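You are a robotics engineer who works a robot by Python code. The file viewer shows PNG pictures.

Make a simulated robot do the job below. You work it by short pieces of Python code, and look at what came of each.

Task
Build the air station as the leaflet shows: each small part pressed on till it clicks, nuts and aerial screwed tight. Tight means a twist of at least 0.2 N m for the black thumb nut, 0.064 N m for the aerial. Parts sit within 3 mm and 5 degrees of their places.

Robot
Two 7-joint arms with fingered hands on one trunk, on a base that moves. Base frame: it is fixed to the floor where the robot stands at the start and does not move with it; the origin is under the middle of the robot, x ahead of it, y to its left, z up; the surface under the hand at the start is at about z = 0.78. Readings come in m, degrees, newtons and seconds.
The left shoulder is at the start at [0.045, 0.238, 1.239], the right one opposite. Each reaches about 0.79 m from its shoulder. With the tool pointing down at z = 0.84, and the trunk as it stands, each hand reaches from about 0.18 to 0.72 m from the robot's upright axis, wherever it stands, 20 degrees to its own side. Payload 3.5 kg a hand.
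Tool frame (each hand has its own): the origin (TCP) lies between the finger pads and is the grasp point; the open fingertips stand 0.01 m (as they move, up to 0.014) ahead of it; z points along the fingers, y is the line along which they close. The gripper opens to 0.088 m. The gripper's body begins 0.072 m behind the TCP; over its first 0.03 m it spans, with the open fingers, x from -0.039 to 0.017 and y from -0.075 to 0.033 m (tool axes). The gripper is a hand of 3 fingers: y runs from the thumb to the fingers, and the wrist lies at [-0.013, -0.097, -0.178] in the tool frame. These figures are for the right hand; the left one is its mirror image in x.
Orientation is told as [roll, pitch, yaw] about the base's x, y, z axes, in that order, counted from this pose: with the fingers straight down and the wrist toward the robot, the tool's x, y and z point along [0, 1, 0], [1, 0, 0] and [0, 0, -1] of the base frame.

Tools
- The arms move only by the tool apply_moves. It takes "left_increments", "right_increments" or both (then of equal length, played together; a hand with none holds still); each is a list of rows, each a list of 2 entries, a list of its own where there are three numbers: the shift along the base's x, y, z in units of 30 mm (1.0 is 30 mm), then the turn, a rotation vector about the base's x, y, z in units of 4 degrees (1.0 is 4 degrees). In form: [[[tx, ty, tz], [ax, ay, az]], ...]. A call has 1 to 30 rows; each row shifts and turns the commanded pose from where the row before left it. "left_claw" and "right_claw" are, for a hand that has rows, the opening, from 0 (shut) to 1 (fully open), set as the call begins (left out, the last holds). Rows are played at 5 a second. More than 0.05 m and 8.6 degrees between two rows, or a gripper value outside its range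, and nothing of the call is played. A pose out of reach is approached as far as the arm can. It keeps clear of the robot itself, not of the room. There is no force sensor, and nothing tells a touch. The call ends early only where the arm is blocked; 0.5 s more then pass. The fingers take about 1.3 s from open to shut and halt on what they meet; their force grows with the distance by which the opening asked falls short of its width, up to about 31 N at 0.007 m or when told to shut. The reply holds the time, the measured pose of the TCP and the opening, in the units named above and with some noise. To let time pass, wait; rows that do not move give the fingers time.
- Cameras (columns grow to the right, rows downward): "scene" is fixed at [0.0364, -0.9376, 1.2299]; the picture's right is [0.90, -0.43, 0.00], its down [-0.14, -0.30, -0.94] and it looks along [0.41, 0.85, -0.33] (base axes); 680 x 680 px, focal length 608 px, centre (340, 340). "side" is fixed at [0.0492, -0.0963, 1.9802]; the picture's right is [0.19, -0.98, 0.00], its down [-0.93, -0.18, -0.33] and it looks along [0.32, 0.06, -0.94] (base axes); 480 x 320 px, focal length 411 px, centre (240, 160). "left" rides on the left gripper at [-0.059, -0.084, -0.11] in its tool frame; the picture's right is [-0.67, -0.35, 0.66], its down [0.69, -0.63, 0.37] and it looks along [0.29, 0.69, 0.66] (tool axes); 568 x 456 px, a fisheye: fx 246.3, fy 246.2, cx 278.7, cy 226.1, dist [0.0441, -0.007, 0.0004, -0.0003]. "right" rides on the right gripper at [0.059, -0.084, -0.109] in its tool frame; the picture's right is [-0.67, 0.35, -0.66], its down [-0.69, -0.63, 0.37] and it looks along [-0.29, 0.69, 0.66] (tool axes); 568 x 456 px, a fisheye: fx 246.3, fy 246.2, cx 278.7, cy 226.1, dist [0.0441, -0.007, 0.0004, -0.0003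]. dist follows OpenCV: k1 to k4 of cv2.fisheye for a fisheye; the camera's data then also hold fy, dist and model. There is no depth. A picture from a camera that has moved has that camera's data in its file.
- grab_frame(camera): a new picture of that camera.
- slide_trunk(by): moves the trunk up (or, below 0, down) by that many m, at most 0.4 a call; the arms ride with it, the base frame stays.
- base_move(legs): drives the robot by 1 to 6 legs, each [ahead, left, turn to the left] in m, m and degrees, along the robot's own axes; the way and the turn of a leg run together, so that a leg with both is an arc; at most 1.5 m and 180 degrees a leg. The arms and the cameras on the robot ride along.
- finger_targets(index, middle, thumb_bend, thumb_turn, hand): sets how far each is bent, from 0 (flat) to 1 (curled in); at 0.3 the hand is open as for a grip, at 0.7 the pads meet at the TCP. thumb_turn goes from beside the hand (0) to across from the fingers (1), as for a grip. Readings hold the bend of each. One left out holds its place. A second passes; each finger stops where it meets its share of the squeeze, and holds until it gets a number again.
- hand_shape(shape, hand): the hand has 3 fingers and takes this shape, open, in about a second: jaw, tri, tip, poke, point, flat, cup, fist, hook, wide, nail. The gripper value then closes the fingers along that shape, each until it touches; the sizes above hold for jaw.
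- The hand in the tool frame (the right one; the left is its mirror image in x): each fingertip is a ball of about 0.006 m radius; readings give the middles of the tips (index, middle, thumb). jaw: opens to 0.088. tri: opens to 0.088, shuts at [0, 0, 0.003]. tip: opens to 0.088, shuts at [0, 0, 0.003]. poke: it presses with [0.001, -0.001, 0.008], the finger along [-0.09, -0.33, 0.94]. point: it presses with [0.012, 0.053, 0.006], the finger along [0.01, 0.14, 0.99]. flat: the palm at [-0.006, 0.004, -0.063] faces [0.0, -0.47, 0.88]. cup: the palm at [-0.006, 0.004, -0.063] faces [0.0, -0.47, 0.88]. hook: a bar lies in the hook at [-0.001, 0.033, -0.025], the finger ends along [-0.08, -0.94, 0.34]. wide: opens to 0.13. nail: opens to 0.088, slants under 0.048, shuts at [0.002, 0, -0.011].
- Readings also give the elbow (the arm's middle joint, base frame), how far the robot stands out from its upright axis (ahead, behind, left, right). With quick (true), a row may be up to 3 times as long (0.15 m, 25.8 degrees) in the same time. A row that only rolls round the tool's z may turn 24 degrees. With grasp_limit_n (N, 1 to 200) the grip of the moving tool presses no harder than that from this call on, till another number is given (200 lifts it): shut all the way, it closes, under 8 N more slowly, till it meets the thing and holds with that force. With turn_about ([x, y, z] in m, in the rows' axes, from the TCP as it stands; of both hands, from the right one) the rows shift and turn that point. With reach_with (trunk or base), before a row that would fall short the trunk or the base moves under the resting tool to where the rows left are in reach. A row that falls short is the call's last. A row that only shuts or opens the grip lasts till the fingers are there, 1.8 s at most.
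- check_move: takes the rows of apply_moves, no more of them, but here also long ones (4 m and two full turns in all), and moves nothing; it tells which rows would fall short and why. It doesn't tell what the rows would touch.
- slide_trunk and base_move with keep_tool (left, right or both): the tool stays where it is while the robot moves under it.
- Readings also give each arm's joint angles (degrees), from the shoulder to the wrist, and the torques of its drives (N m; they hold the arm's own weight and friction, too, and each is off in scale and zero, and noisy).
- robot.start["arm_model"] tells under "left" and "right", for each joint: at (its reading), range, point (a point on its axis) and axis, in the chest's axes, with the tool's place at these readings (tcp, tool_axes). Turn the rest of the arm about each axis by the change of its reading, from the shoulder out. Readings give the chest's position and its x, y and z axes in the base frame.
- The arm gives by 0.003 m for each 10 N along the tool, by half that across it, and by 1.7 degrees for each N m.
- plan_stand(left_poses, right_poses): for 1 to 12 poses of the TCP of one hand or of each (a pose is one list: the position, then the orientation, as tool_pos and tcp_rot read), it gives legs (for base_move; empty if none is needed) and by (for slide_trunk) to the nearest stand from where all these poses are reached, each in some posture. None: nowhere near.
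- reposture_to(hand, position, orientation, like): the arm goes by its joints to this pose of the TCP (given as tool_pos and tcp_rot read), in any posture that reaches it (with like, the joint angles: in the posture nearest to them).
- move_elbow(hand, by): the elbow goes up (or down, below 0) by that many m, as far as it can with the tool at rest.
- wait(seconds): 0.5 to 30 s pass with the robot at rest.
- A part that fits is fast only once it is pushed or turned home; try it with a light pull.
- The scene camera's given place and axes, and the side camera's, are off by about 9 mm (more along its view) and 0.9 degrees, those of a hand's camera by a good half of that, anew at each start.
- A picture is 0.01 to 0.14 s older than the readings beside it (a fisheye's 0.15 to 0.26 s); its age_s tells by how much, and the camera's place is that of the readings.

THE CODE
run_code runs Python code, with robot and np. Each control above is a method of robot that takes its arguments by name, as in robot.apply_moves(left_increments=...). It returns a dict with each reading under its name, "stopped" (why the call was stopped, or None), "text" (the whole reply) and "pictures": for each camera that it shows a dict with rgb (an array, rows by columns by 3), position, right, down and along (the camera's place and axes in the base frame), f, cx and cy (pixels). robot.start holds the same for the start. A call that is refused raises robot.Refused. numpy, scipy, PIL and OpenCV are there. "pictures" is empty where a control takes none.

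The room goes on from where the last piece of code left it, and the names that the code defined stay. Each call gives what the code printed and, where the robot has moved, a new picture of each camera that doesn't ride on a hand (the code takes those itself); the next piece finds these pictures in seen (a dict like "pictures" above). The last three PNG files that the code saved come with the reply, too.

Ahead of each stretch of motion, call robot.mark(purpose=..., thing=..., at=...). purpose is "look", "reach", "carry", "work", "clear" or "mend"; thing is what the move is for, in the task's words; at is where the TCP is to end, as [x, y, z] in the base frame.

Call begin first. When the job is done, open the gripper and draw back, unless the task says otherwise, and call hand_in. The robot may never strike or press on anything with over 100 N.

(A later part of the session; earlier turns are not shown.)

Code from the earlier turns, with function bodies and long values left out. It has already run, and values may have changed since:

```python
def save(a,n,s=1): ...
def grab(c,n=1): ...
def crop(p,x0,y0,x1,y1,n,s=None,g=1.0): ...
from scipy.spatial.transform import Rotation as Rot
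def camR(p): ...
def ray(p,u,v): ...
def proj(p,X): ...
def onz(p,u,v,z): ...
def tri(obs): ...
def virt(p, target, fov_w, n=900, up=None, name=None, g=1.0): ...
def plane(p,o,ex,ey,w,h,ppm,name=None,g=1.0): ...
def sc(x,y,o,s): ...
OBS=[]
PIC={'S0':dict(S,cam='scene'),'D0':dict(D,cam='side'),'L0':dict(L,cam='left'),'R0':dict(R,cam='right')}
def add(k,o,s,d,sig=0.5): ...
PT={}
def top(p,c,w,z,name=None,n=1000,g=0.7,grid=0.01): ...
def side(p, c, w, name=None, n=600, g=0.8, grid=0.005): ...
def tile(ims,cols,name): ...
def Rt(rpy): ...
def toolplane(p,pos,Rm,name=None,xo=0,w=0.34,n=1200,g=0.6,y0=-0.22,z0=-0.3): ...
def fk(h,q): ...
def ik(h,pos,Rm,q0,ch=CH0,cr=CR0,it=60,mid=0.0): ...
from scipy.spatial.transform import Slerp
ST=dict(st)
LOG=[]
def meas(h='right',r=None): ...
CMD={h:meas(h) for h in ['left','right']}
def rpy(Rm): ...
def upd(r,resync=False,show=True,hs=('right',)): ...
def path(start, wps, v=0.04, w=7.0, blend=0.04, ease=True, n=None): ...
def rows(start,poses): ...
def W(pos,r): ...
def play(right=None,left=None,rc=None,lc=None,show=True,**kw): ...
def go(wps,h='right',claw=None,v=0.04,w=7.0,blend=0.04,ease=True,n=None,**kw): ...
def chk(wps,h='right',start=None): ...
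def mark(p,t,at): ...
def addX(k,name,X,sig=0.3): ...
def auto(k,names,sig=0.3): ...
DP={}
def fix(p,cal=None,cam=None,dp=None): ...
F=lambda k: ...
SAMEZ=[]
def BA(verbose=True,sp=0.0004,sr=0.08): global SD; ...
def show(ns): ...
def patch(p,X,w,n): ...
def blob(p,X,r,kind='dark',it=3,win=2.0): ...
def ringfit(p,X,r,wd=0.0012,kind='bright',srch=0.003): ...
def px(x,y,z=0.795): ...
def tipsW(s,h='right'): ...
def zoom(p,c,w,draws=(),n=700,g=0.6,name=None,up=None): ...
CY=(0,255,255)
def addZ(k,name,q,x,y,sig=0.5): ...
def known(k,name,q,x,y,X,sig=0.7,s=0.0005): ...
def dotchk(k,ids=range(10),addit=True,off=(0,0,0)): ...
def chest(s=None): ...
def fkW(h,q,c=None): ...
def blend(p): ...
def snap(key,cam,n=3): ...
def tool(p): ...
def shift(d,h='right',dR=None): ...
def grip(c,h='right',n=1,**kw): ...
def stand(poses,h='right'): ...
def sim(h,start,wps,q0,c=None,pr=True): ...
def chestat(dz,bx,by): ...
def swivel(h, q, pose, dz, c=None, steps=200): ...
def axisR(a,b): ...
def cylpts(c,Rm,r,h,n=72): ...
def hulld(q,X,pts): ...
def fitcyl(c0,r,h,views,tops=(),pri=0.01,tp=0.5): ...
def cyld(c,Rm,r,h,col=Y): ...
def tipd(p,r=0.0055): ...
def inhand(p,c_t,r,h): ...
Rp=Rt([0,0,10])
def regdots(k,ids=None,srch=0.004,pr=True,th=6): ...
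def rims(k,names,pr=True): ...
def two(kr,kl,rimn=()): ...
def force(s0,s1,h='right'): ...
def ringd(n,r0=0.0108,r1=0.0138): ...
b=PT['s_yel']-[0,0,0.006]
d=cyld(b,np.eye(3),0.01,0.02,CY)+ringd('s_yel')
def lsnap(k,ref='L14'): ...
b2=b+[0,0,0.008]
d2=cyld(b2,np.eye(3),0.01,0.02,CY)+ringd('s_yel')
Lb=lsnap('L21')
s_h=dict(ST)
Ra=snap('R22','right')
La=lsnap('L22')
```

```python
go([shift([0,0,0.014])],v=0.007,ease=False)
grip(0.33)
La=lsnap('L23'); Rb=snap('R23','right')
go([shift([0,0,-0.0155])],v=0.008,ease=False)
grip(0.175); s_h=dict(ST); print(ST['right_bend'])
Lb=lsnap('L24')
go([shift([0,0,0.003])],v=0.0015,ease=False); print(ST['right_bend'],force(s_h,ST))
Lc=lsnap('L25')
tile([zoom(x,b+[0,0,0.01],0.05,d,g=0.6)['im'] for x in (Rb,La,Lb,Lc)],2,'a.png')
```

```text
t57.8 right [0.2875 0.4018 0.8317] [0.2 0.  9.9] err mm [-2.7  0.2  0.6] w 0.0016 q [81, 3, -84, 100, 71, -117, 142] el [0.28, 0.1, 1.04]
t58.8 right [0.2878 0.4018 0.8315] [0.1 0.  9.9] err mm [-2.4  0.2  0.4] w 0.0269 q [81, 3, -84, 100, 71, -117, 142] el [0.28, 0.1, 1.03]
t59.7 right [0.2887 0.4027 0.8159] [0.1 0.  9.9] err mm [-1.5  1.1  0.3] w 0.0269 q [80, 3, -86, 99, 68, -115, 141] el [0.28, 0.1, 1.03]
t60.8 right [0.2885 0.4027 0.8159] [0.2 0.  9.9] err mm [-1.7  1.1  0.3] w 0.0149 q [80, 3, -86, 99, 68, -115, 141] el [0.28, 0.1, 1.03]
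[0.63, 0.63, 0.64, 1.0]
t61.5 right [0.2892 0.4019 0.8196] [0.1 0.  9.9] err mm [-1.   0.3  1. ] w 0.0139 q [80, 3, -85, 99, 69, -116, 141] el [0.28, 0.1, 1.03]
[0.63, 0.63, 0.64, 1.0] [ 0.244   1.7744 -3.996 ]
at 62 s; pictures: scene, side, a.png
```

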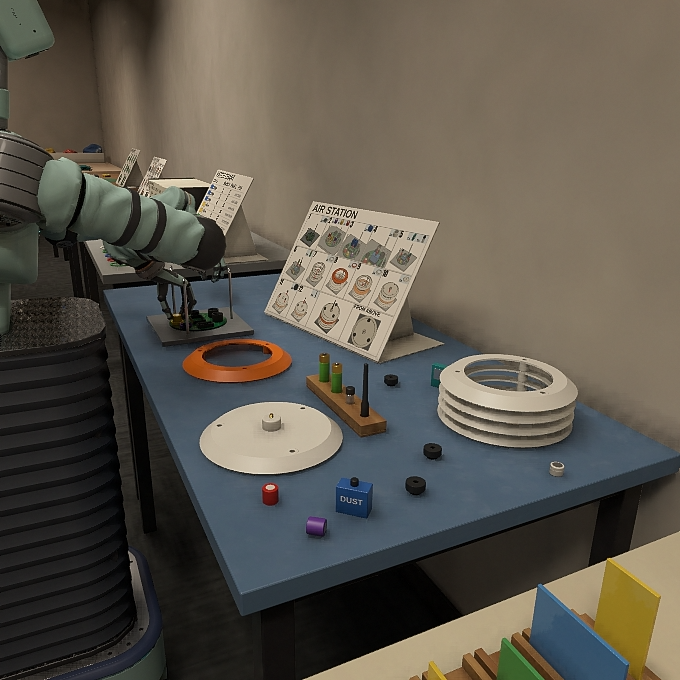

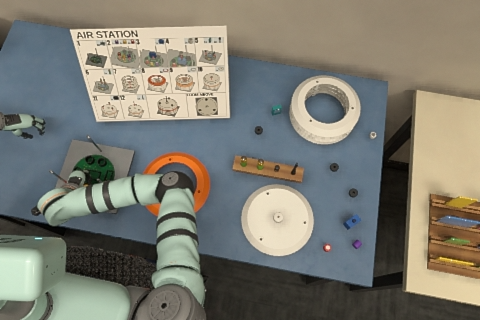

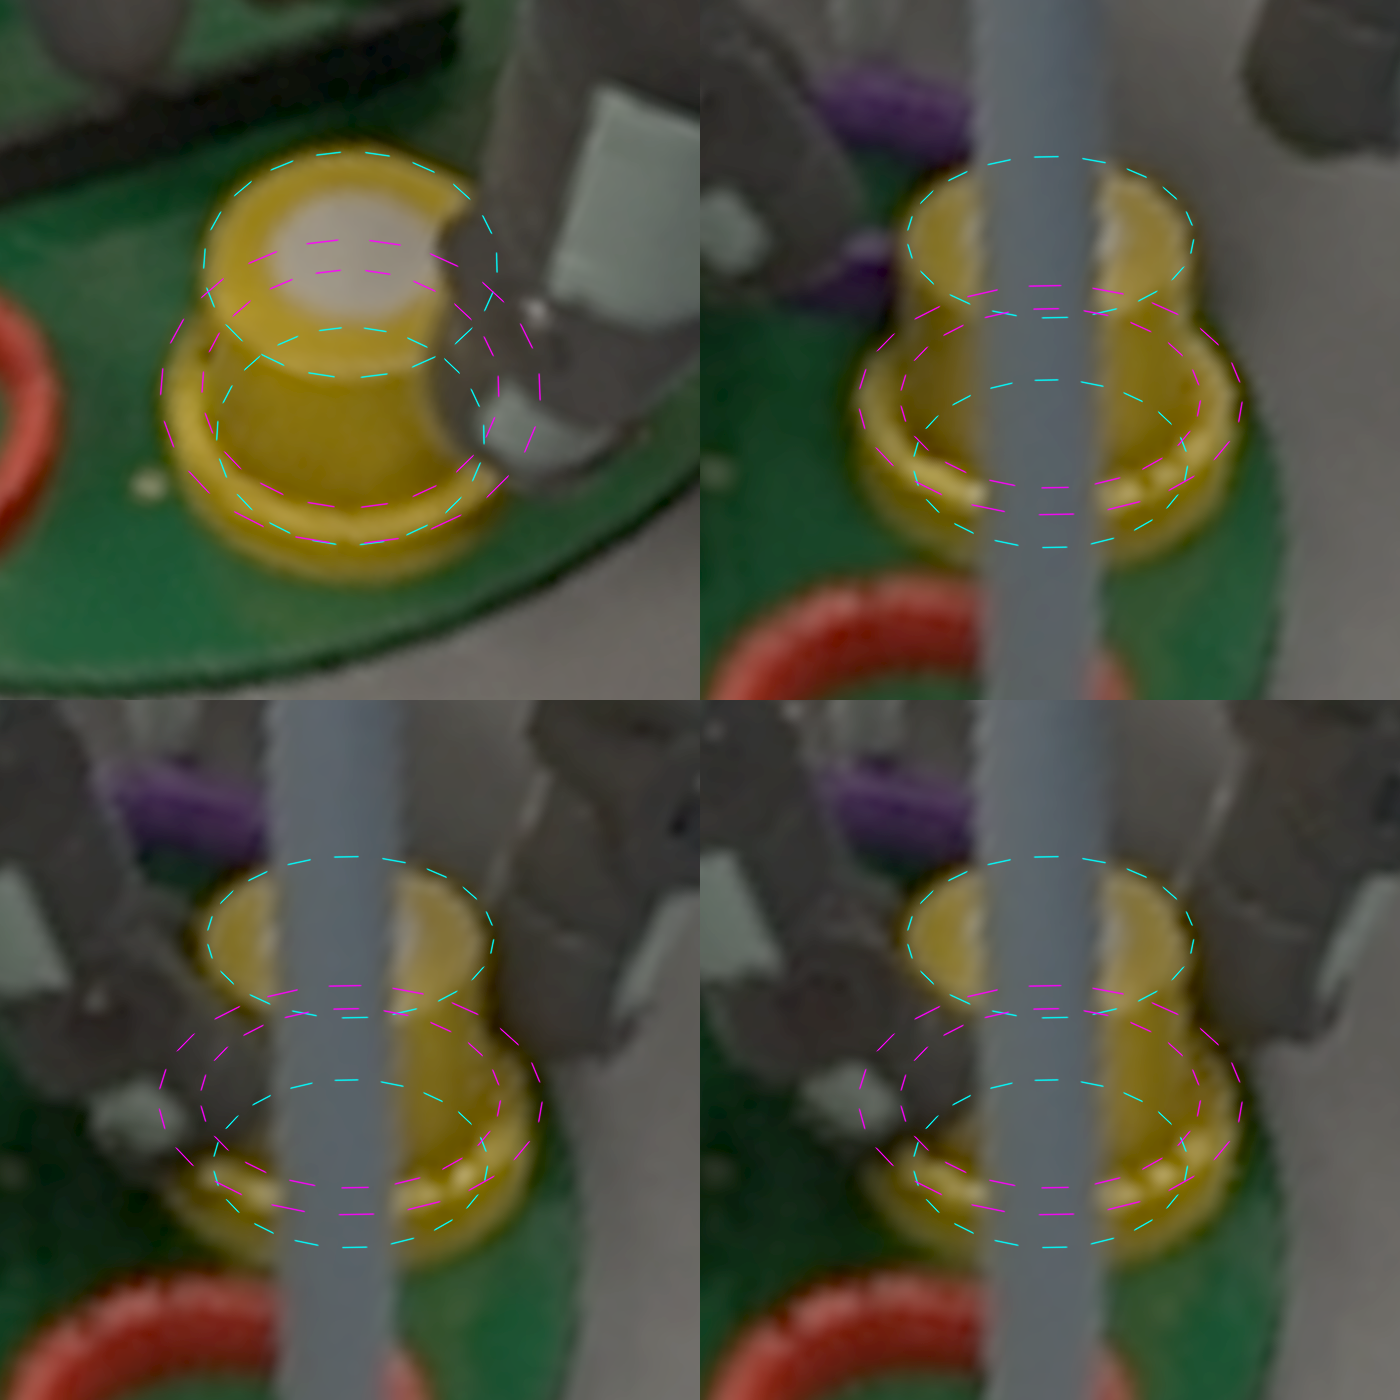

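```python
Rg=Rt([0,0,-20]); GO=np.array([-0.0018,-0.0003,0]); tg=PT['red']-Rg@GO
p0=CMD['right'][0]
wp=[W([p0[0],p0[1],0.97],Rp),W([0.42,0.15,0.95],[0,0,0]),W([0.40,-0.15,0.93],[0,0,-15]),W([tg[0],tg[1],0.87],Rg),W([tg[0],tg[1],0.824],Rg)]
q=sim('right',CMD['right'],wp,ST['right_joint angles']); chk(wp)
Rp2=Rt([0,0,0])
sim('right',wp[-1],[W([tg[0],tg[1],0.798],Rg),W([tg[0],tg[1],0.86],Rg),W([0.38,-0.15,0.93],[0,0,-15]),W([0.42,0.12,0.96],[0,0,0]),W([0.301,0.435,0.965],Rp2),W([0.301,0.435,0.815],Rp2)],q);
```

```text
[0.29  0.402 0.97 ] [ 0.  0. 10.] q [96, 8, -71, 107, 97, -131, 149] el [0.3  0.11 1.13] min elz 1.04 err 0.000
[0.42 0.15 0.95] [0. 0. 0.] q [71, 50, -56, 122, 82, -115, 116] el [ 0.26 -0.14  1.08] min elz 1.08 err 0.000
[ 0.4  -0.15  0.93] [  0.   0. -15.] q [34, 98, -36, 121, 75, -65, 84] el [ 0.06 -0.28  1.18] min elz 1.08 err 0.000
[ 0.255 -0.311  0.87 ] [  0.   0. -20.] q [35, 123, -80, 117, 13, -12, 113] el [-0.01 -0.25  1.28] min elz 1.19 err 0.000
[ 0.255 -0.311  0.824] [  0.   0. -20.] q [44, 116, -92, 113, -1, -16, 126] el [ 0.   -0.27  1.24] min elz 1.24 err 0.000
every row is in reach
right fingertips at the last pose, as now bent (base frame): [[0.268, -0.31, 0.82], [0.263, -0.323, 0.821], [0.241, -0.306, 0.821]]
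[ 0.255 -0.311  0.798] [  0.   0. -20.] q [45, 112, -96, 111, -9, -18, 135] el [ 0.02 -0.27  1.22] min elz 1.22 err 0.000
[ 0.255 -0.311  0.86 ] [  0.   0. -20.] q [39, 122, -84, 116, 13, -13, 113] el [-0.01 -0.26  1.27] min elz 1.24 err 0.000
[ 0.38 -0.15  0.93] [  0.   0. -15.] q [35, 103, -41, 125, 72, -60, 87] el [ 0.05 -0.28  1.2 ] min elz 1.20 err 0.000
[0.42 0.12 0.96] [0. 0. 0.] q [70, 56, -54, 124, 84, -111, 112] el [ 0.24 -0.17  1.09] min elz 1.09 err 0.000
[0.301 0.435 0.965] [0. 0. 0.] q [101, 0, -73, 94, 100, -131, 155] el [0.29 0.15 1.14] min elz 1.10 err 0.000
[0.301 0.435 0.815] [0. 0. 0.] q [84, -5, -86, 85, 73, -115, 147] el [0.26 0.15 1.04] min elz 1.04 err 0.000
at 62 s; pictures: scene, side
```

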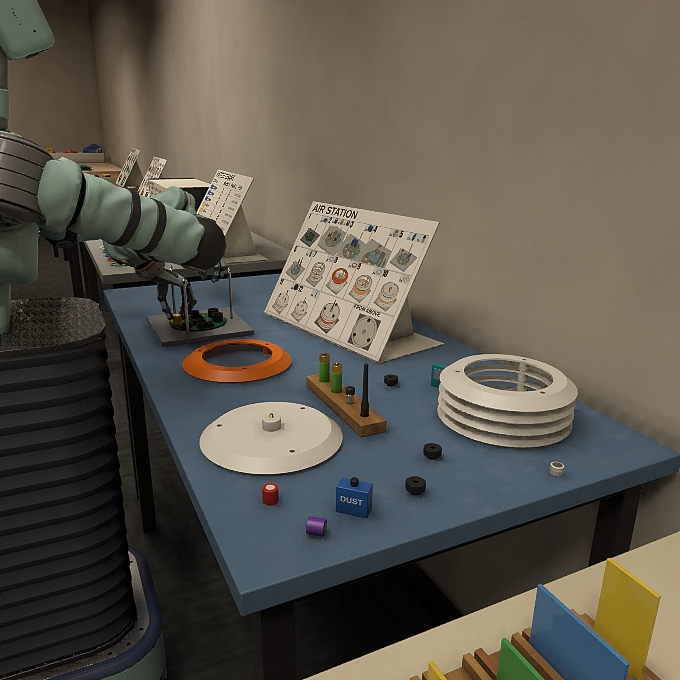

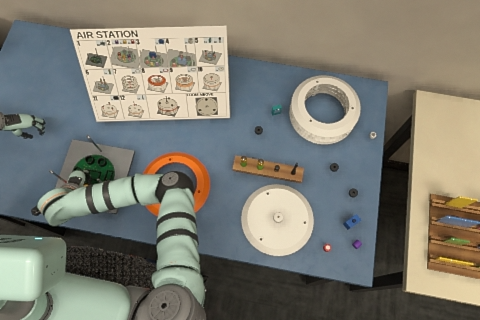

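```python
mark('clear','yellow gas sensor',[p0[0],p0[1],0.96])
grip(0.40)
go([W([p0[0],p0[1],0.955],Rp)],v=0.04)
upd(robot.move_elbow(hand='right',by=-0.06))
wp=[W([0.40,0.22,0.955],[0,0,0]),W([0.41,-0.12,0.93],[0,0,-15]),W([tg[0],tg[1],0.87],Rg),W([tg[0],tg[1],0.824],Rg)]
q=sim('right',CMD['right'],wp,ST['right_joint angles']); chk(wp)
sim('right',wp[-1],[W([tg[0],tg[1],0.798],Rg),W([tg[0],tg[1],0.86],Rg),W([0.38,-0.15,0.93],[0,0,-15]),W([0.42,0.12,0.96],[0,0,0]),W([0.301,0.435,0.965],Rp2),W([0.301,0.435,0.815],Rp2)],q);
```

```text
t62.9 right [0.2881 0.4017 0.8189] [0.2 0.  9.9] err mm [-2.1  0.1  0.3] w 0.0326 q [80, 3, -85, 99, 69, -116, 141] el [0.28, 0.1, 1.03]
t64.6 right [0.2899 0.402  0.9558] [0.2 0.  9.9] err mm [-0.3  0.4  0.8] w 0.0324 q [95, 7, -72, 107, 95, -130, 149] el [0.3, 0.11, 1.12]
t65.4 right [0.2894 0.402  0.9558] [0.2 0.1 9.9] err mm [-0.8  0.4  0.8] w 0.0324 q [86, 3, -65, 107, 96, -145, 151] el [0.29, 0.11, 1.06]
[0.4   0.22  0.955] [0. 0. 0.] q [68, 31, -50, 119, 88, -139, 130] el [ 0.28 -0.06  1.03] min elz 1.03 err 0.000
[ 0.41 -0.12  0.93] [  0.   0. -15.] q [22, 69, -6, 121, 77, -100, 82] el [ 0.08 -0.26  1.04] min elz 1.02 err 0.000
[ 0.255 -0.311  0.87 ] [  0.   0. -20.] q [-28, 57, 37, 115, 78, -74, 38] el [-0.12 -0.24  1.02] min elz 1.02 err 0.000
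[ 0.255 -0.311  0.824] [  0.   0. -20.] q [-25, 52, 31, 112, 71, -70, 34] el [-0.12 -0.23  0.99] min elz 0.99 err 0.000
every row is in reach
right fingertips at the last pose, as now bent (base frame): [[0.277, -0.314, 0.82], [0.273, -0.327, 0.821], [0.231, -0.302, 0.821]]
[ 0.255 -0.311  0.798] [  0.   0. -20.] q [-23, 49, 29, 109, 68, -67, 31] el [-0.12 -0.22  0.98] min elz 0.98 err 0.000
[ 0.255 -0.311  0.86 ] [  0.   0. -20.] q [-27, 56, 36, 114, 76, -73, 37] el [-0.12 -0.24  1.01] min elz 0.98 err 0.000
[ 0.38 -0.15  0.93] [  0.   0. -15.] q [10, 75, 3, 124, 78, -92, 78] el [ 0.04 -0.27  1.06] min elz 1.01 err 0.000
[0.42 0.12 0.96] [0. 0. 0.] q [60, 47, -40, 124, 85, -126, 111] el [ 0.24 -0.15  1.03] min elz 1.03 err 0.000
[0.301 0.435 0.965] [0. 0. 0.] q [94, -2, -67, 93, 99, -142, 158] el [0.28 0.15 1.1 ] min elz 1.04 err 0.000
[0.301 0.435 0.815] [0. 0. 0.] q [77, -6, -81, 85, 69, -121, 145] el [0.25 0.14 1.01] min elz 1.01 err 0.000
at 65 s; pictures: scene, side
```

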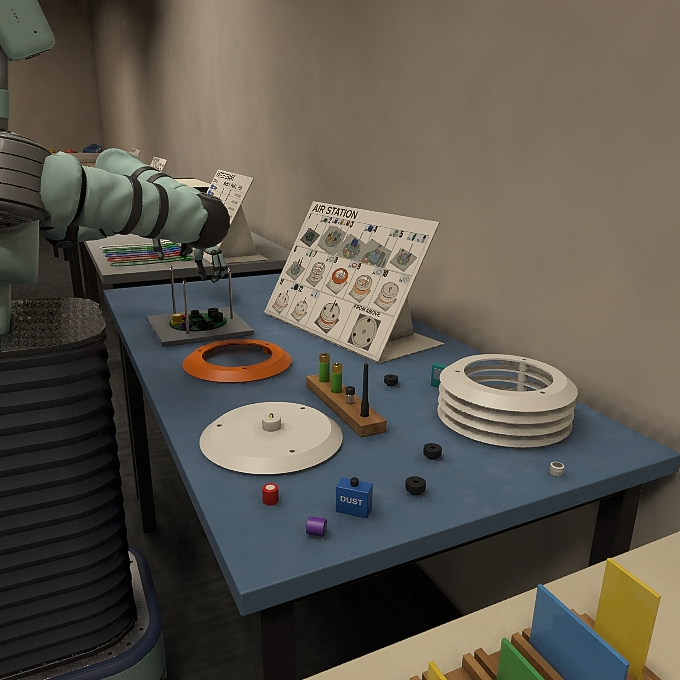

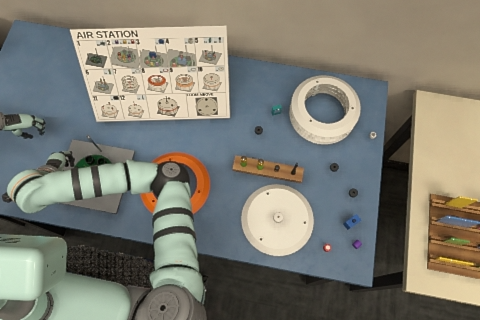

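```python
mark('reach','red gas sensor',[tg[0],tg[1],0.798])
go(wp,claw=0.42,v=0.045,blend=0.06)
Ra=snap('R26','right'); X=blob(Ra,PT['red'],0.006,'white',win=1.5); t,Rm=tool(Ra); e=Rm.T@(X-t); print(X,e); addX('R26','red',X)
if np.linalg.norm((e-GO)[:2])<0.004:
    dd=Rm@(e-GO); dd[2]=0.7975-t[2]; go([shift(dd)],v=0.012); grip(0.17); print(ST['right_bend'])
    Rb=snap('R27','right',1); Sx=snap('Sx','scene',1)
    tile([zoom(Rb,tool(Rb)[0]-[0,0,0.005],0.06,inhand(Rb,[-0.002,-0.0003,0.017],0.01,0.02),g=0.7)['im'],zoom(Sx,meas()[0],0.07,inhand(Rb,[-0.002,-0.0003,0.017],0.01,0.02))['im']],2,'a.png')
save(Ra['rgb'],'b.png',2)
```

```text
t70.6 right [ 0.2522 -0.3109  0.8227] [ -0.1  -0.1 -19.9] err mm [-2.6  0.1 -1.3] w 0.0348 q [-36, 67, 26, 112, 68, -52, 43] el [-0.12, -0.26, 1.07]
[ 0.2526 -0.2938  0.8004] [ 0.016  -0.0054  0.0223]
at 71 s; pictures: scene, side, b.png
```

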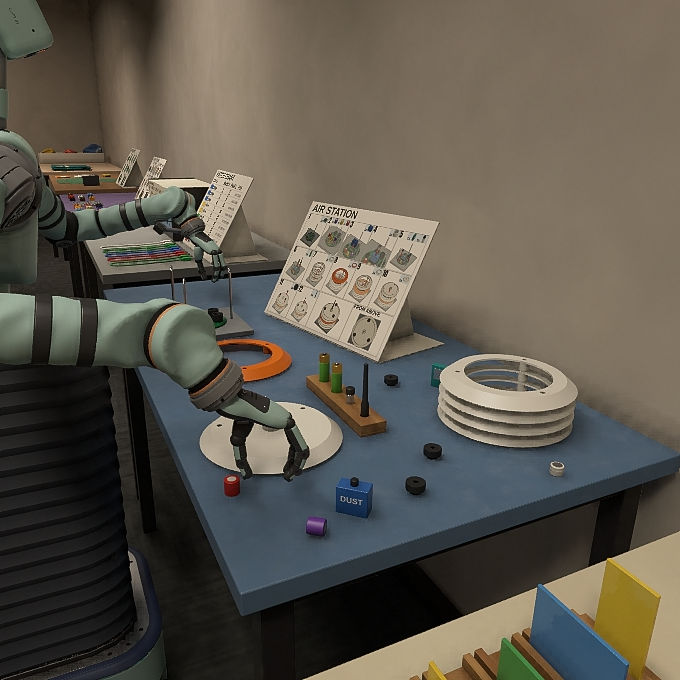

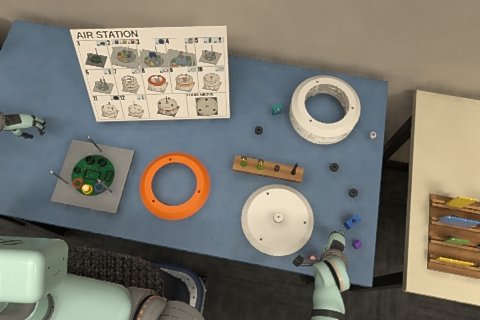

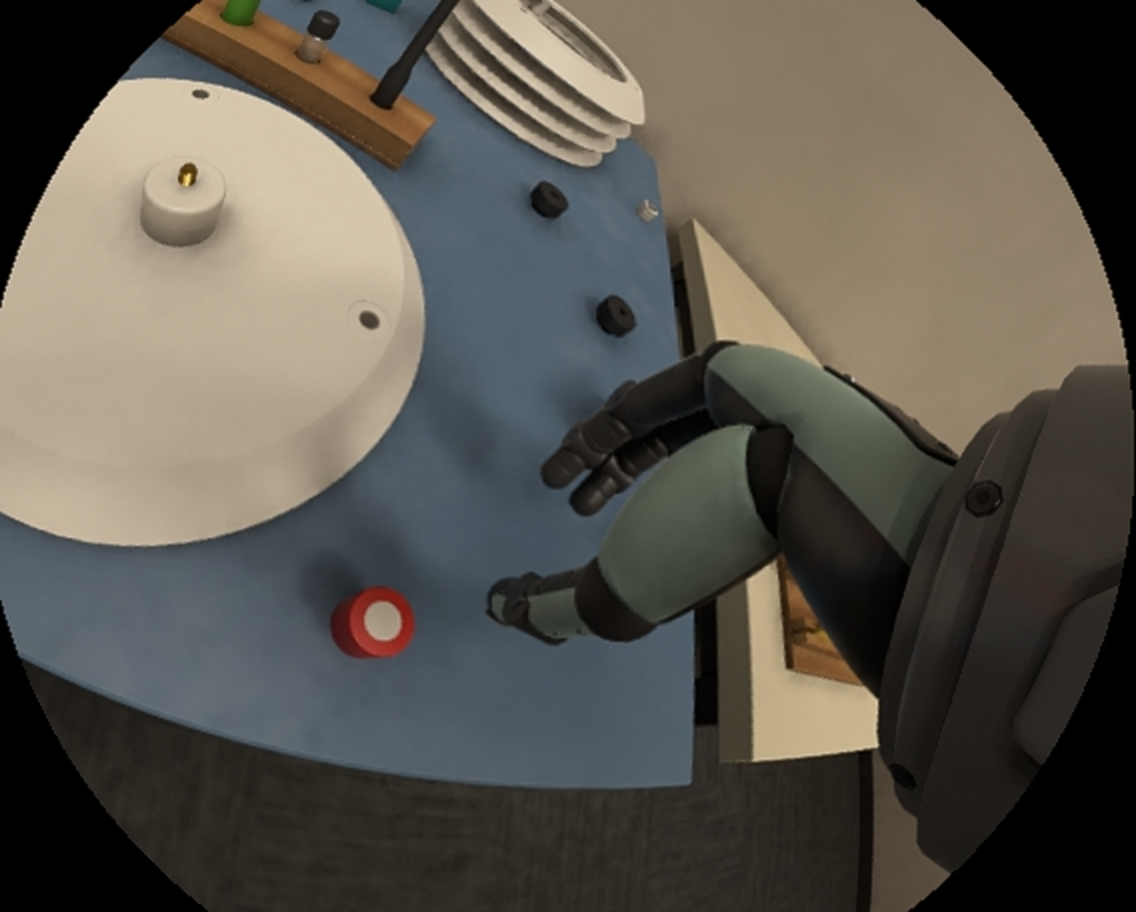

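```python
OBS[:]=[o for o in OBS if not(o[0]=='R26')]
OBS[:]=[(o[0],'red_old',*o[2:]) if o[1]=='red' else o for o in OBS]; PT['red_old']=PT['red']; SAMEZ[:]=[['red_old' if n=='red' else n for n in g] for g in SAMEZ]
X=blob(Ra,onz(Ra,191,310,0.8005),0.006,'white',win=1.5); Sx=snap('Sx','scene'); Xs=blob(Sx,X,0.006,'white',win=1.5); print(X,Xs); PT['red']=X
auto('R26',['rh1','rh2'])
def trace(h,start,poses,q0,c=None,pr=False):
    c=c or chest(); q=np.array(q0,float); Q=[q]; E=[]; cur=start
    for p in poses:
        for pp in path(cur,[p],n=2,ease=False): q,e,el=ik(h,*pp,q,*c)
        cur=p; Q.append(q); E.append((e,*el))
    return np.array(Q),np.array(E)
s0=W([p0[0],p0[1],0.955],Rp); ps_=path(s0,wp,v=0.045,blend=0.06)
Q,E=trace('right',s0,ps_,[86, 3, -65, 107, 96, -145, 151]); print(len(ps_)); print(np.abs(np.diff(Q,axis=0)).max(1).round(), Q[:,1].round())
print(ST['chest position'],LOG[-2]['chest position'],ST['robot x, y, heading'])
```

```text
[ 0.2168 -0.2744  0.8005] [ 0.2163 -0.2747  0.8005]
R26 rh1 [0.2 0.1]; rh2 [0.2 0.9]
21
[ 3.  6.  6.  6.  5.  6.  6.  6.  6.  7.  7.  7.  8. 10. 12. 11.  8. 10.  8.  3.  2.] [ 3.  6. 11. 18. 23. 29. 34. 40. 47. 52. 58. 62. 66. 70. 72. 73. 70. 66. 61. 57. 55. 54.]
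[-0.0479, 0.2514, 1.1397] [-0.0464, 0.2539, 1.1395] [-0.0648, 0.2497, -0.3]
at 71 s; pictures: none, as the robot has not moved
```

```python
Rg=Rt([0,0,-30]); tg=PT['red']-Rg@GO
mark('reach','red gas sensor',[tg[0],tg[1],0.798])
wp=[W([tg[0],tg[1],0.826],Rg)]
sim('right',CMD['right'],wp+[W([tg[0],tg[1],0.798],Rg)],ST['right_joint angles'])
go(wp,v=0.015,w=3)
def pickcell(name,key,zt=0.8005,zg=0.7975,claw=0.17):
    Ra=snap(key,'right'); X=blob(Ra,PT[name],0.006,'white',win=1.5); t,Rm=tool(Ra); e=Rm.T@(X-t); print(X,e)
    if np.linalg.norm((e-GO)[:2])>0.004: save(Ra['rgb'],'b.png',2); return False
    dd=Rm@(e-GO); dd[2]=zg-t[2]; go([shift(dd)],v=0.012); grip(claw); print(ST['right_bend'])
    Rb=snap(key+'g','right',1); Sx=snap('Sx','scene',1); ct=[-0.002,-0.0003,zg-zt+0.02]
    tile([zoom(Rb,tool(Rb)[0]-[0,0,0.005],0.06,inhand(Rb,ct,0.01,0.02),g=0.7,n=600)['im'],zoom(Sx,meas()[0],0.07,inhand(Rb,ct,0.01,0.02),n=600)['im']],2,'a.png'); return True
pickcell('red','R28')
```

```text
[ 0.218 -0.273  0.826] [  0.   0. -30.] q [-39, 60, 28, 125, 57, -65, 64] el [-0.16 -0.24  1.05] min elz 1.05 err 0.000
[ 0.218 -0.273  0.798] [  0.   0. -30.] q [-37, 57, 23, 122, 52, -62, 63] el [-0.15 -0.24  1.03] min elz 1.03 err 0.000
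t72.2 right [ 0.2171 -0.2714  0.8268] [ -0.1  -0.2 -30.2] err mm [-0.9  1.6  0.8] w 0.0348 q [-40, 59, 28, 126, 56, -65, 64] el [-0.16, -0.24, 1.05]
[ 0.215  -0.2738  0.8005] [-0.0026 -0.0006  0.0261]
t73.4 right [ 0.2173 -0.272   0.798 ] [ -0.1  -0.2 -30.1] err mm [-0.1  1.7  1.1] w 0.0348 q [-37, 56, 23, 123, 52, -62, 62] el [-0.16, -0.24, 1.03]
t74.5 right [ 0.2173 -0.2719  0.7981] [ -0.1  -0.2 -30.2] err mm [-0.1  1.8  1.2] w 0.0136 q [-37, 56, 23, 123, 52, -62, 62] el [-0.16, -0.24, 1.03]
[0.62, 0.63, 0.63, 1.0]
at 75 s; pictures: scene, side, a.png
```

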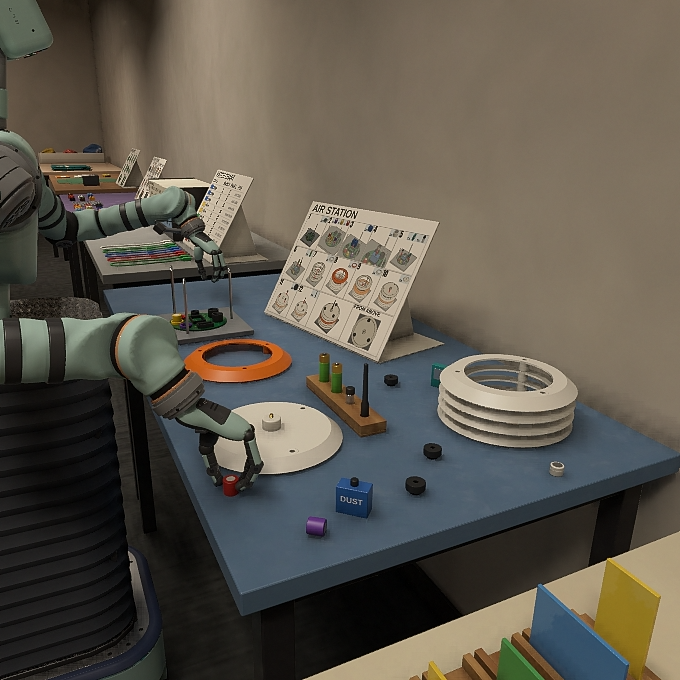

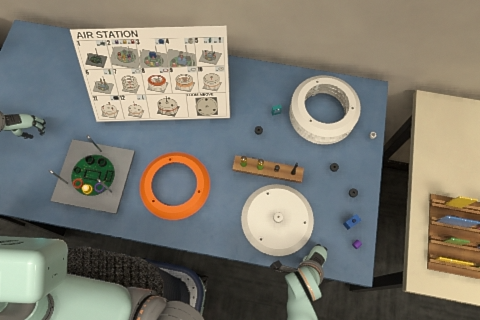

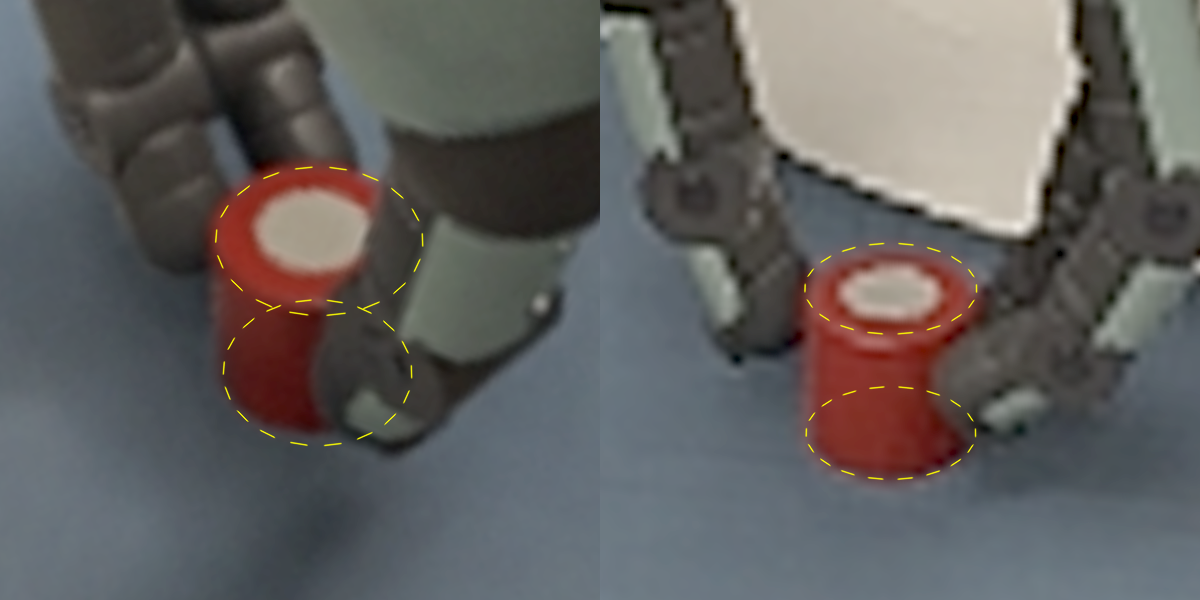

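```python
def jpath(h,q0,q1,c=None,n=9):
    for s in np.linspace(0,1,n):
        p,Rm,pts=fkW(h,np.array(q0)+(np.array(q1)-q0)*s,c); print('   ',p.round(3),rpy(Rm).round(),'el',pts[3].round(2),'wr',pts[5].round(2))
up=W([0.23,-0.275,0.90],Rg)
q=sim('right',CMD['right'],[up],ST['right_joint angles'])
qt,e,el=ik('right',[0.301,0.435,0.97],Rp2,[92,-2,-66,93,99,-143,158],*chest()); print(qt,el)
jpath('right',q,qt)
for via in [[W([0.25,-0.28,0.86],Rg),W([0.45,-0.25,0.93],[0,0,-20]),W([0.47,0.05,0.95],[0,0,-10])],[W([0.25,-0.28,0.85],Rg),W([0.38,-0.15,0.86],[0,0,-20]),W([0.40,0.15,0.90],[0,0,-10])]]:
    ps_=path(CMD['right'],via+[W([0.301,0.435,0.97],Rp2)],v=0.04,blend=0.08); Q,E=trace('right',CMD['right'],ps_,ST['right_joint angles']); print(len(ps_),np.abs(np.diff(Q,axis=0)).max(1).round(),Q[:,1].round(),Q[-1].round(),E[-1])
```

```text
[ 0.23  -0.275  0.9  ] [  0.   0. -30.] q [-44, 66, 42, 129, 71, -72, 67] el [-0.15 -0.26  1.09] min elz 1.04 err 0.000
[  93.8143   -3.1276  -65.6619   92.3634   99.6441 -143.7279  157.6614] [0.2792 0.1487 1.1024]
    [ 0.23  -0.275  0.9  ] [ -0.  -0. -30.] el [-0.15 -0.26  1.09] wr [ 0.14 -0.24  1.08]
    [ 0.256 -0.233  0.847] [ 14.   9. -40.] el [-0.12 -0.25  1.01] wr [ 0.17 -0.23  1.03]
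    [ 0.304 -0.148  0.809] [ 25.  21. -40.] el [-0.06 -0.22  0.95] wr [ 0.22 -0.19  0.99]
    [ 0.357 -0.031  0.803] [ 33.  32. -33.] el [ 0.02 -0.18  0.9 ] wr [ 0.29 -0.12  0.97]
    [0.391 0.099 0.829] [ 37.  38. -22.] el [ 0.11 -0.13  0.89] wr [ 0.35 -0.01  0.99]
    [0.393 0.222 0.873] [ 34.  38. -12.] el [ 0.19 -0.07  0.92] wr [0.38 0.11 1.04]
    [0.366 0.323 0.917] [25. 32. -7.] el [0.25 0.01 0.97] wr [0.36 0.24 1.1 ]
    [0.33  0.392 0.948] [12. 19. -4.] el [0.28 0.08 1.03] wr [0.29 0.34 1.14]
    [0.301 0.435 0.97 ] [-0. -0. -0.] el [0.28 0.15 1.1 ] wr [0.2  0.42 1.15]
27 [ 3.  5.  5.  7. 11. 13. 13.  9.  7.  5.  6.  6.  6.  5.  6.  6.  7.  8.  8.  8.  6.  6.  6.  6.  7.  5.  2.] [56. 59. 63. 67. 74. 80. 83. 83. 80. 78. 75. 72. 69. 65. 60. 56. 51. 47. 43. 39. 34. 29. 23. 17. 11.  4. -0. -3.] [  95.   -3.  -67.   92.  100. -142.  157.] [0.0001 0.2807 0.1481 1.1092]
24 [ 3.  4.  4.  8. 11. 10.  9.  8.  7.  8.  8.  7.  7.  6.  6.  8.  9.  9.  6.  5.  6.  6.  5.  2.] [56. 59. 62. 66. 70. 72. 72. 71. 68. 64. 60. 55. 50. 44. 39. 33. 28. 24. 20. 16. 11.  6. -1. -5. -8.] [  85.   -8.  -59.   92.  100. -159.  162.] [0.     0.2643 0.1554 1.0601]
at 75 s; pictures: none, as the robot has not moved
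```

```python
def plan(wps,h='right',v=0.04,w=7.0,blend=0.06,jm=6.0,c=None,start=None,q0=None,pr=True):
    start=start or CMD[h]; q0=ST[h+'_joint angles'] if q0 is None else q0
    fine=path(start,wps,v/4,w/4,blend,ease=False); Q,E=trace(h,start,fine,q0,c)
    cost=np.maximum(0.25,np.abs(np.diff(Q,axis=0)).max(1)/jm); 
    from scipy.ndimage import maximum_filter1d,uniform_filter1d
    cost=uniform_filter1d(maximum_filter1d(cost,5),5); T=np.concatenate([[0],np.cumsum(cost)])
    n=int(np.ceil(T[-1]+1.8)); wt=np.ones(n); wt[0]=0.45; wt[-1]=0.3
    if n>3: wt[1]=0.85; wt[-2]=0.65
    ts=np.minimum(np.cumsum(wt)/wt.sum()*T[-1],T[-1]); allp=[start]+fine
    sl=Slerp(T,Rot.from_matrix([x[1] for x in allp])); PP=np.array([x[0] for x in allp])
    out=[(np.array([np.interp(t,T,PP[:,k]) for k in range(3)]),sl(t).as_matrix()) for t in ts]
    if pr: print('rows',n,'q2 max %.0f'%Q[:,1].max(),'q range',Q.min(0).round().astype(int).tolist(),Q.max(0).round().astype(int).tolist(),'end',Q[-1].round().astype(int).tolist(),'ikerr %.4f'%E[:,0].max(),'elbow z min %.2f'%E[:,3].min(),'end el',E[-1,1:].round(2))
    plan.q=Q[-1]; plan.err=E[:,0].max()
    return out
sk=PT['s_red']; BT=np.array([-0.0018,0,0.0175]); tp=sk-Rp2@BT
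mark('carry','red gas sensor',[tp[0],tp[1],0.816])
s=plan([W([0.23,-0.272,0.86],Rg),W([0.36,-0.16,0.90],[0,0,-20]),W([0.41,0.12,0.93],[0,0,-10]),W([0.34,0.34,0.97],Rp2),W([tp[0],tp[1],0.965],Rp2)])
play(right=s); print(ST['right_bend'])
if np.linalg.norm(meas()[0]-CMD['right'][0])<0.004:
    go([W([tp[0],tp[1],0.875],Rp2)],v=0.025)
    Ra=snap('R29','right'); save(Ra['rgb'],'a.png',2)
```

```text
rows 32 q2 max 82 q range [-38, -4, -65, 92, 52, -146, 62] [92, 82, 30, 132, 101, -62, 158] end [92, -4, -65, 92, 99, -145, 158] ikerr 0.0001 elbow z min 1.02 end el [0.28 0.15 1.09]
t82.6 right [0.3002 0.4347 0.9664] [-0.1 -0.2  0. ] err mm [-0.9 -0.3  1.4] w 0.0159 q [103, 0, -73, 94, 101, -130, 156] el [0.29, 0.14, 1.15]
[0.64, 0.63, 0.63, 1.0]
t84.3 right [0.3001 0.4359 0.8752] [ 0.  -0.2  0. ] err mm [-1.   0.9  0.2] w 0.0147 q [100, -2, -86, 90, 88, -114, 154] el [0.28, 0.15, 1.12]
at 84 s; pictures: scene, side, a.png
```

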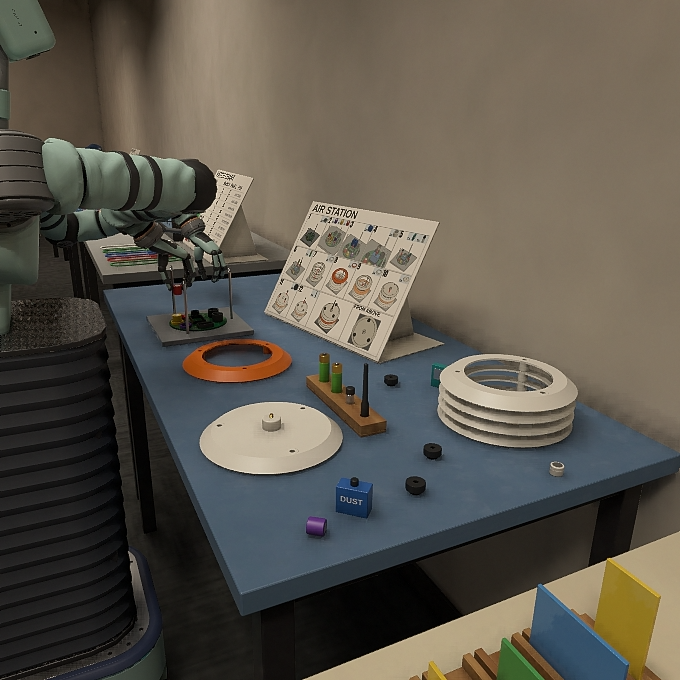

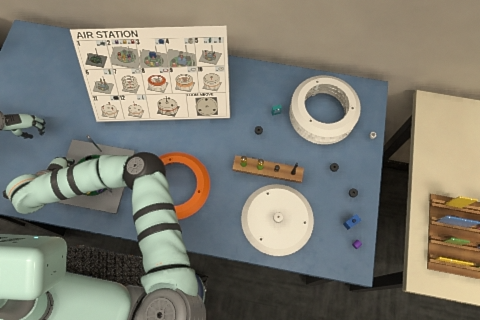

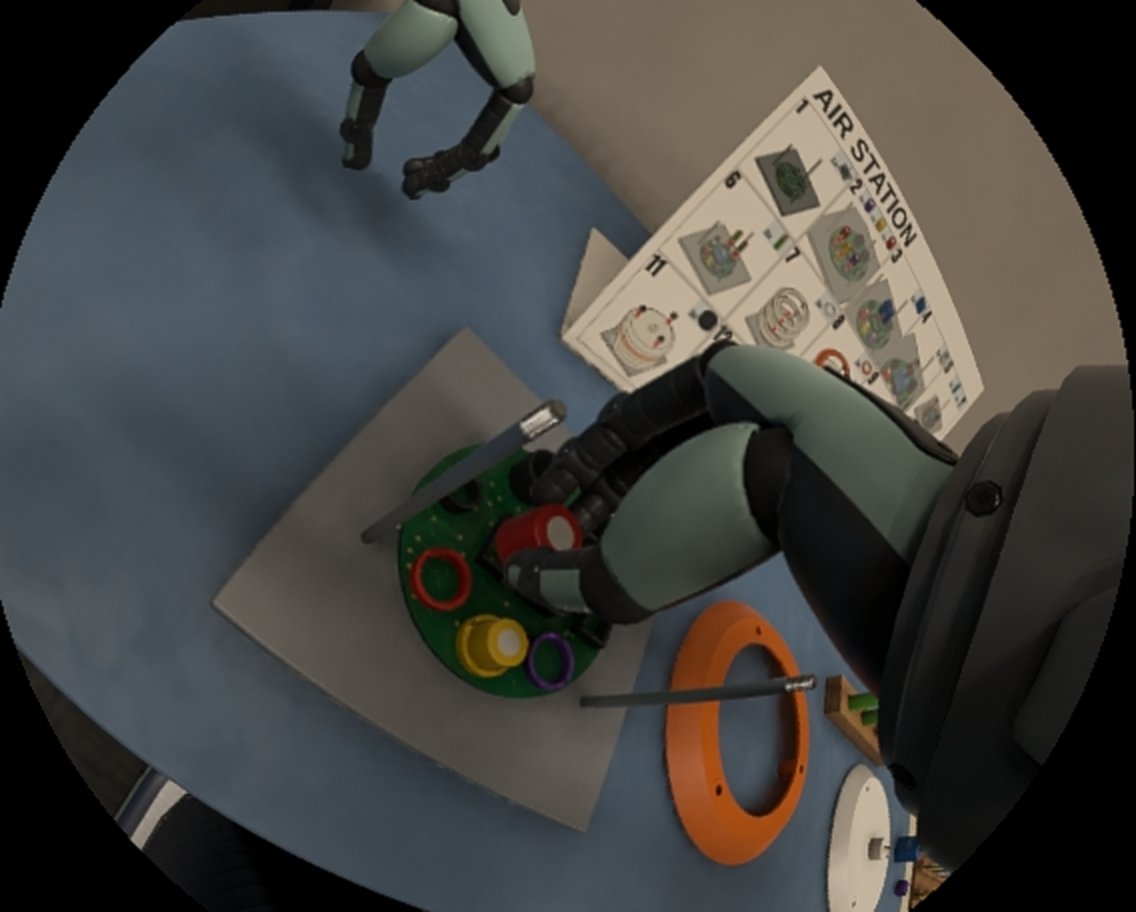

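```python
regdots('R29'); rims('R29',['s_red','s_pur']); BA(sp=0.0006,verbose=False)
t,Rm=tool(F('R29')); bb=t+Rm@BT; sk=PT['s_red']; print(bb,sk)
go([shift(sk+[0,0,0.003]-bb)],v=0.02)
Ra,La=two('R30','L30',['s_pur'])
t,Rm=tool(Ra); bb=t+Rm@BT; print(bb,PT['s_red'],ST['right_bend'])
d=cyld(bb,np.eye(3),0.01,0.02,CY)+ringd('s_red')
qa,qb=zoom(Ra,bb+[0,0,0.005],0.05,d,g=0.6),zoom(La,bb+[0,0,0.005],0.05,d,g=0.6)
tile([qa['im'],qb['im']],2,'a.png')
```

```text
R29 [('d4', [-0.8, 0.0]), ('d5', [-0.5, 0.5]), ('d12', [-1.0, 0.5]), ('d13', [-0.3, -0.0]), ('d14', [-0.7, 0.3]), ('d15', [-0.4, -0.3])]
R29 s_red [-0.2  0.   0. ]
R29 s_pur [-0.2 -0.2  0. ]
[0.2999 0.4343 0.8579] [0.3013 0.4331 0.8035]
t85.8 right [0.3005 0.4347 0.8226] [ 0.  -0.2  0. ] err mm [-2.   0.9 -1. ] w 0.0141 q [94, -5, -91, 86, 80, -109, 152] el [0.28, 0.16, 1.09]
R30 2 dots [-0.15  0.5 ]
L30 11 dots [-0.3    -0.0818]
[0.3008 0.4335 0.8056] [0.3013 0.4331 0.8034] [0.64, 0.63, 0.64, 1.0]
at 86 s; pictures: scene, side, a.png
```

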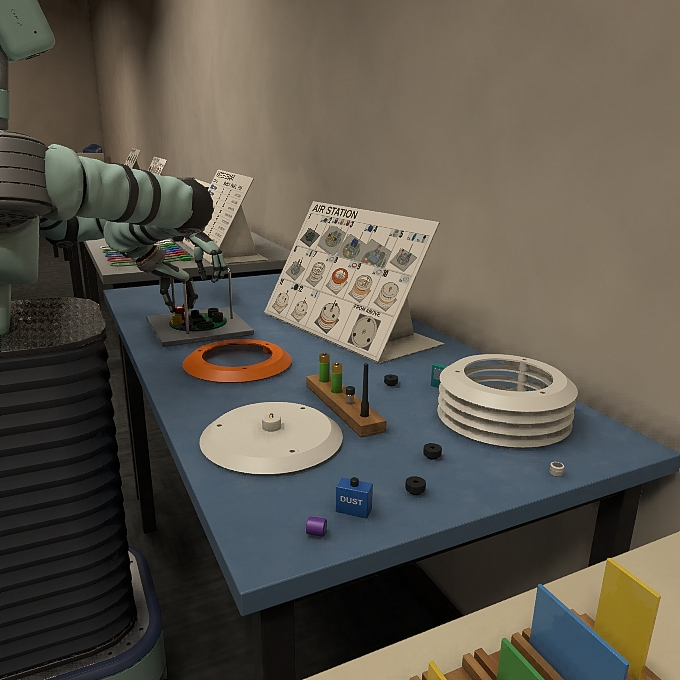

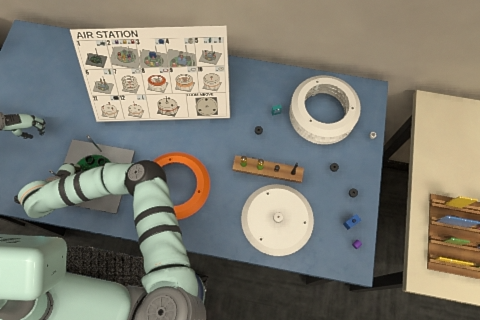

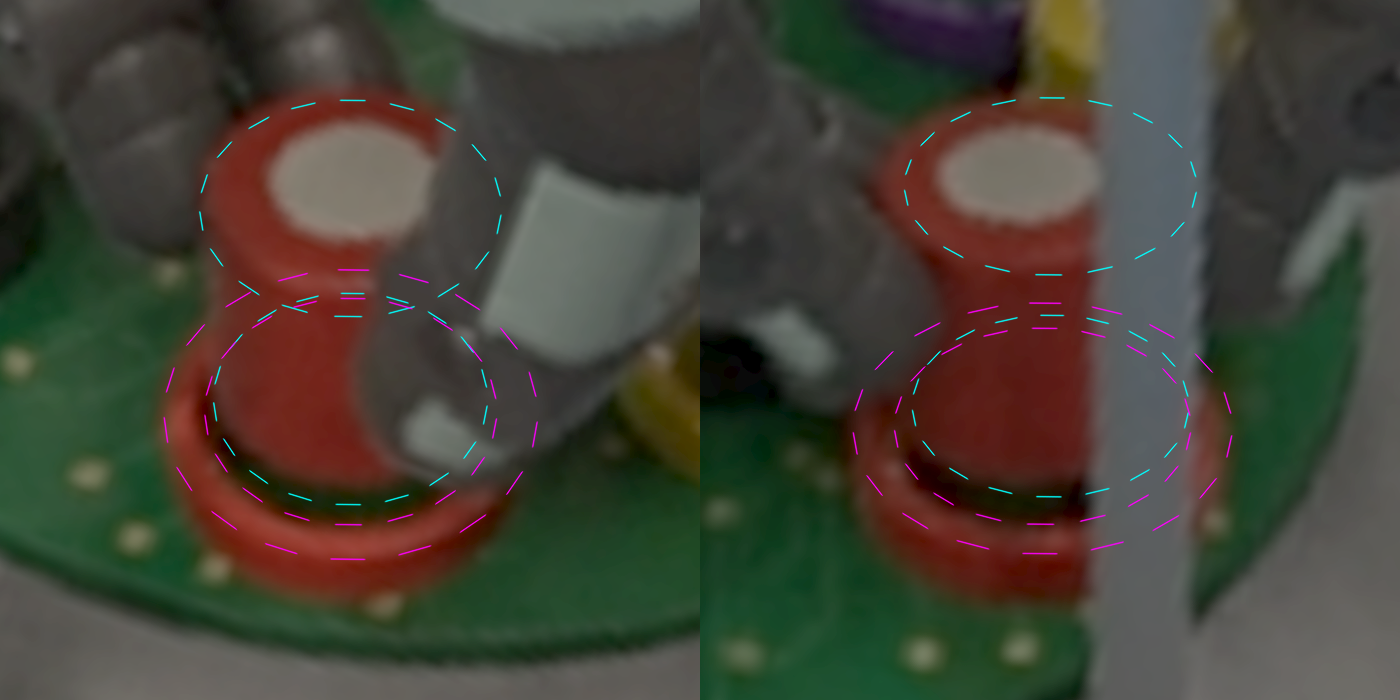

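```python
def cg(claw,wps,h='right',wait=2,**kw):
    # set the fingers, then move on in the same call
    pk={k:kw.pop(k) for k in ['v','w','blend','ease','n'] if k in kw}
    s=[CMD[h]]*wait+path(CMD[h],wps,**pk)
    return play(right=s,rc=claw,**kw) if h=='right' else play(left=s,lc=claw,**kw)
def press(rise,push,copen,cshut=0.03,dxy=(0,0)):
    cg(copen,[shift([dxy[0],dxy[1],rise])],v=0.008,ease=False,show=False); s0=dict(ST); l0=snap('Lp0','left',1)
    cg(cshut,[shift([0,0,-push])],wait=3,v=0.004,ease=False); f=force(s0,ST); print('press force',f.round(1),ST['right_bend'])
    return f
def pull(up,down,copen,cgrip,lift=0.003,dxy=(0,0)):
    go([shift([0,0,up])],v=0.007,ease=False,show=False)
    cg(copen,[shift([dxy[0],dxy[1],-down])],wait=3,v=0.008,ease=False,show=False); s0=dict(ST); snap('Lp1','left',1); snap('Rp1','right',1)
    cg(cgrip,[shift([0,0,lift])],wait=3,v=0.0015,ease=False); f=force(s0,ST); print('pull force',f.round(1),ST['right_bend']); snap('Lp2','left',1); snap('Rp2','right',1)
    return f
def lfix(k,ref):
    PIC[k].update({a:PIC[ref][a] for a in ['position','right','down','along']}); DP[k]=DP.get(ref,np.zeros(6)).copy(); return F(k)
mark('work','red gas sensor',CMD['right'][0]-[0,0,0.008])
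go([shift([0,-0.0002,-0.0075])],v=0.004,ease=False)
press(0.0148,0.011,0.33)
pull(0.012,0.0155,0.33,0.175)
b=PT['s_red']-[0,0,0.006]; d=cyld(b,np.eye(3),0.01,0.02,CY)+ringd('s_red')
tile([zoom(lfix(k,'L30'),b+[0,0,0.012],0.05,d,g=0.6,n=500)['im'] for k in ('Lp0','Lp1','Lp2')],3,'a.png')
```

```text
t86.7 right [0.3    0.434  0.8176] [ 0.  -0.2  0.1] err mm [-2.5  0.4  1.5] w 0.0147 q [93, -5, -92, 86, 80, -108, 151] el [0.28, 0.16, 1.08]
t91.6 right [0.3029 0.4352 0.8274] [ 0.2 -0.6  0.1] err mm [0.4 1.6 7.5] w 0.0023 q [94, -5, -91, 86, 80, -109, 152] el [0.28, 0.15, 1.09]
press force [ 1.1 -0.1 16.5] [0.7, 0.7, 0.69, 1.0]
t98.0 right [0.3016 0.4342 0.8195] [ 0.1 -0.2 -0.1] err mm [-0.9  0.6  0.1] w 0.0151 q [93, -5, -92, 86, 80, -109, 151] el [0.27, 0.16, 1.08]
pull force [-0.3 -0.3  0.6] [0.65, 0.64, 0.63, 1.0]
at 98 s; pictures: scene, side, a.png
```

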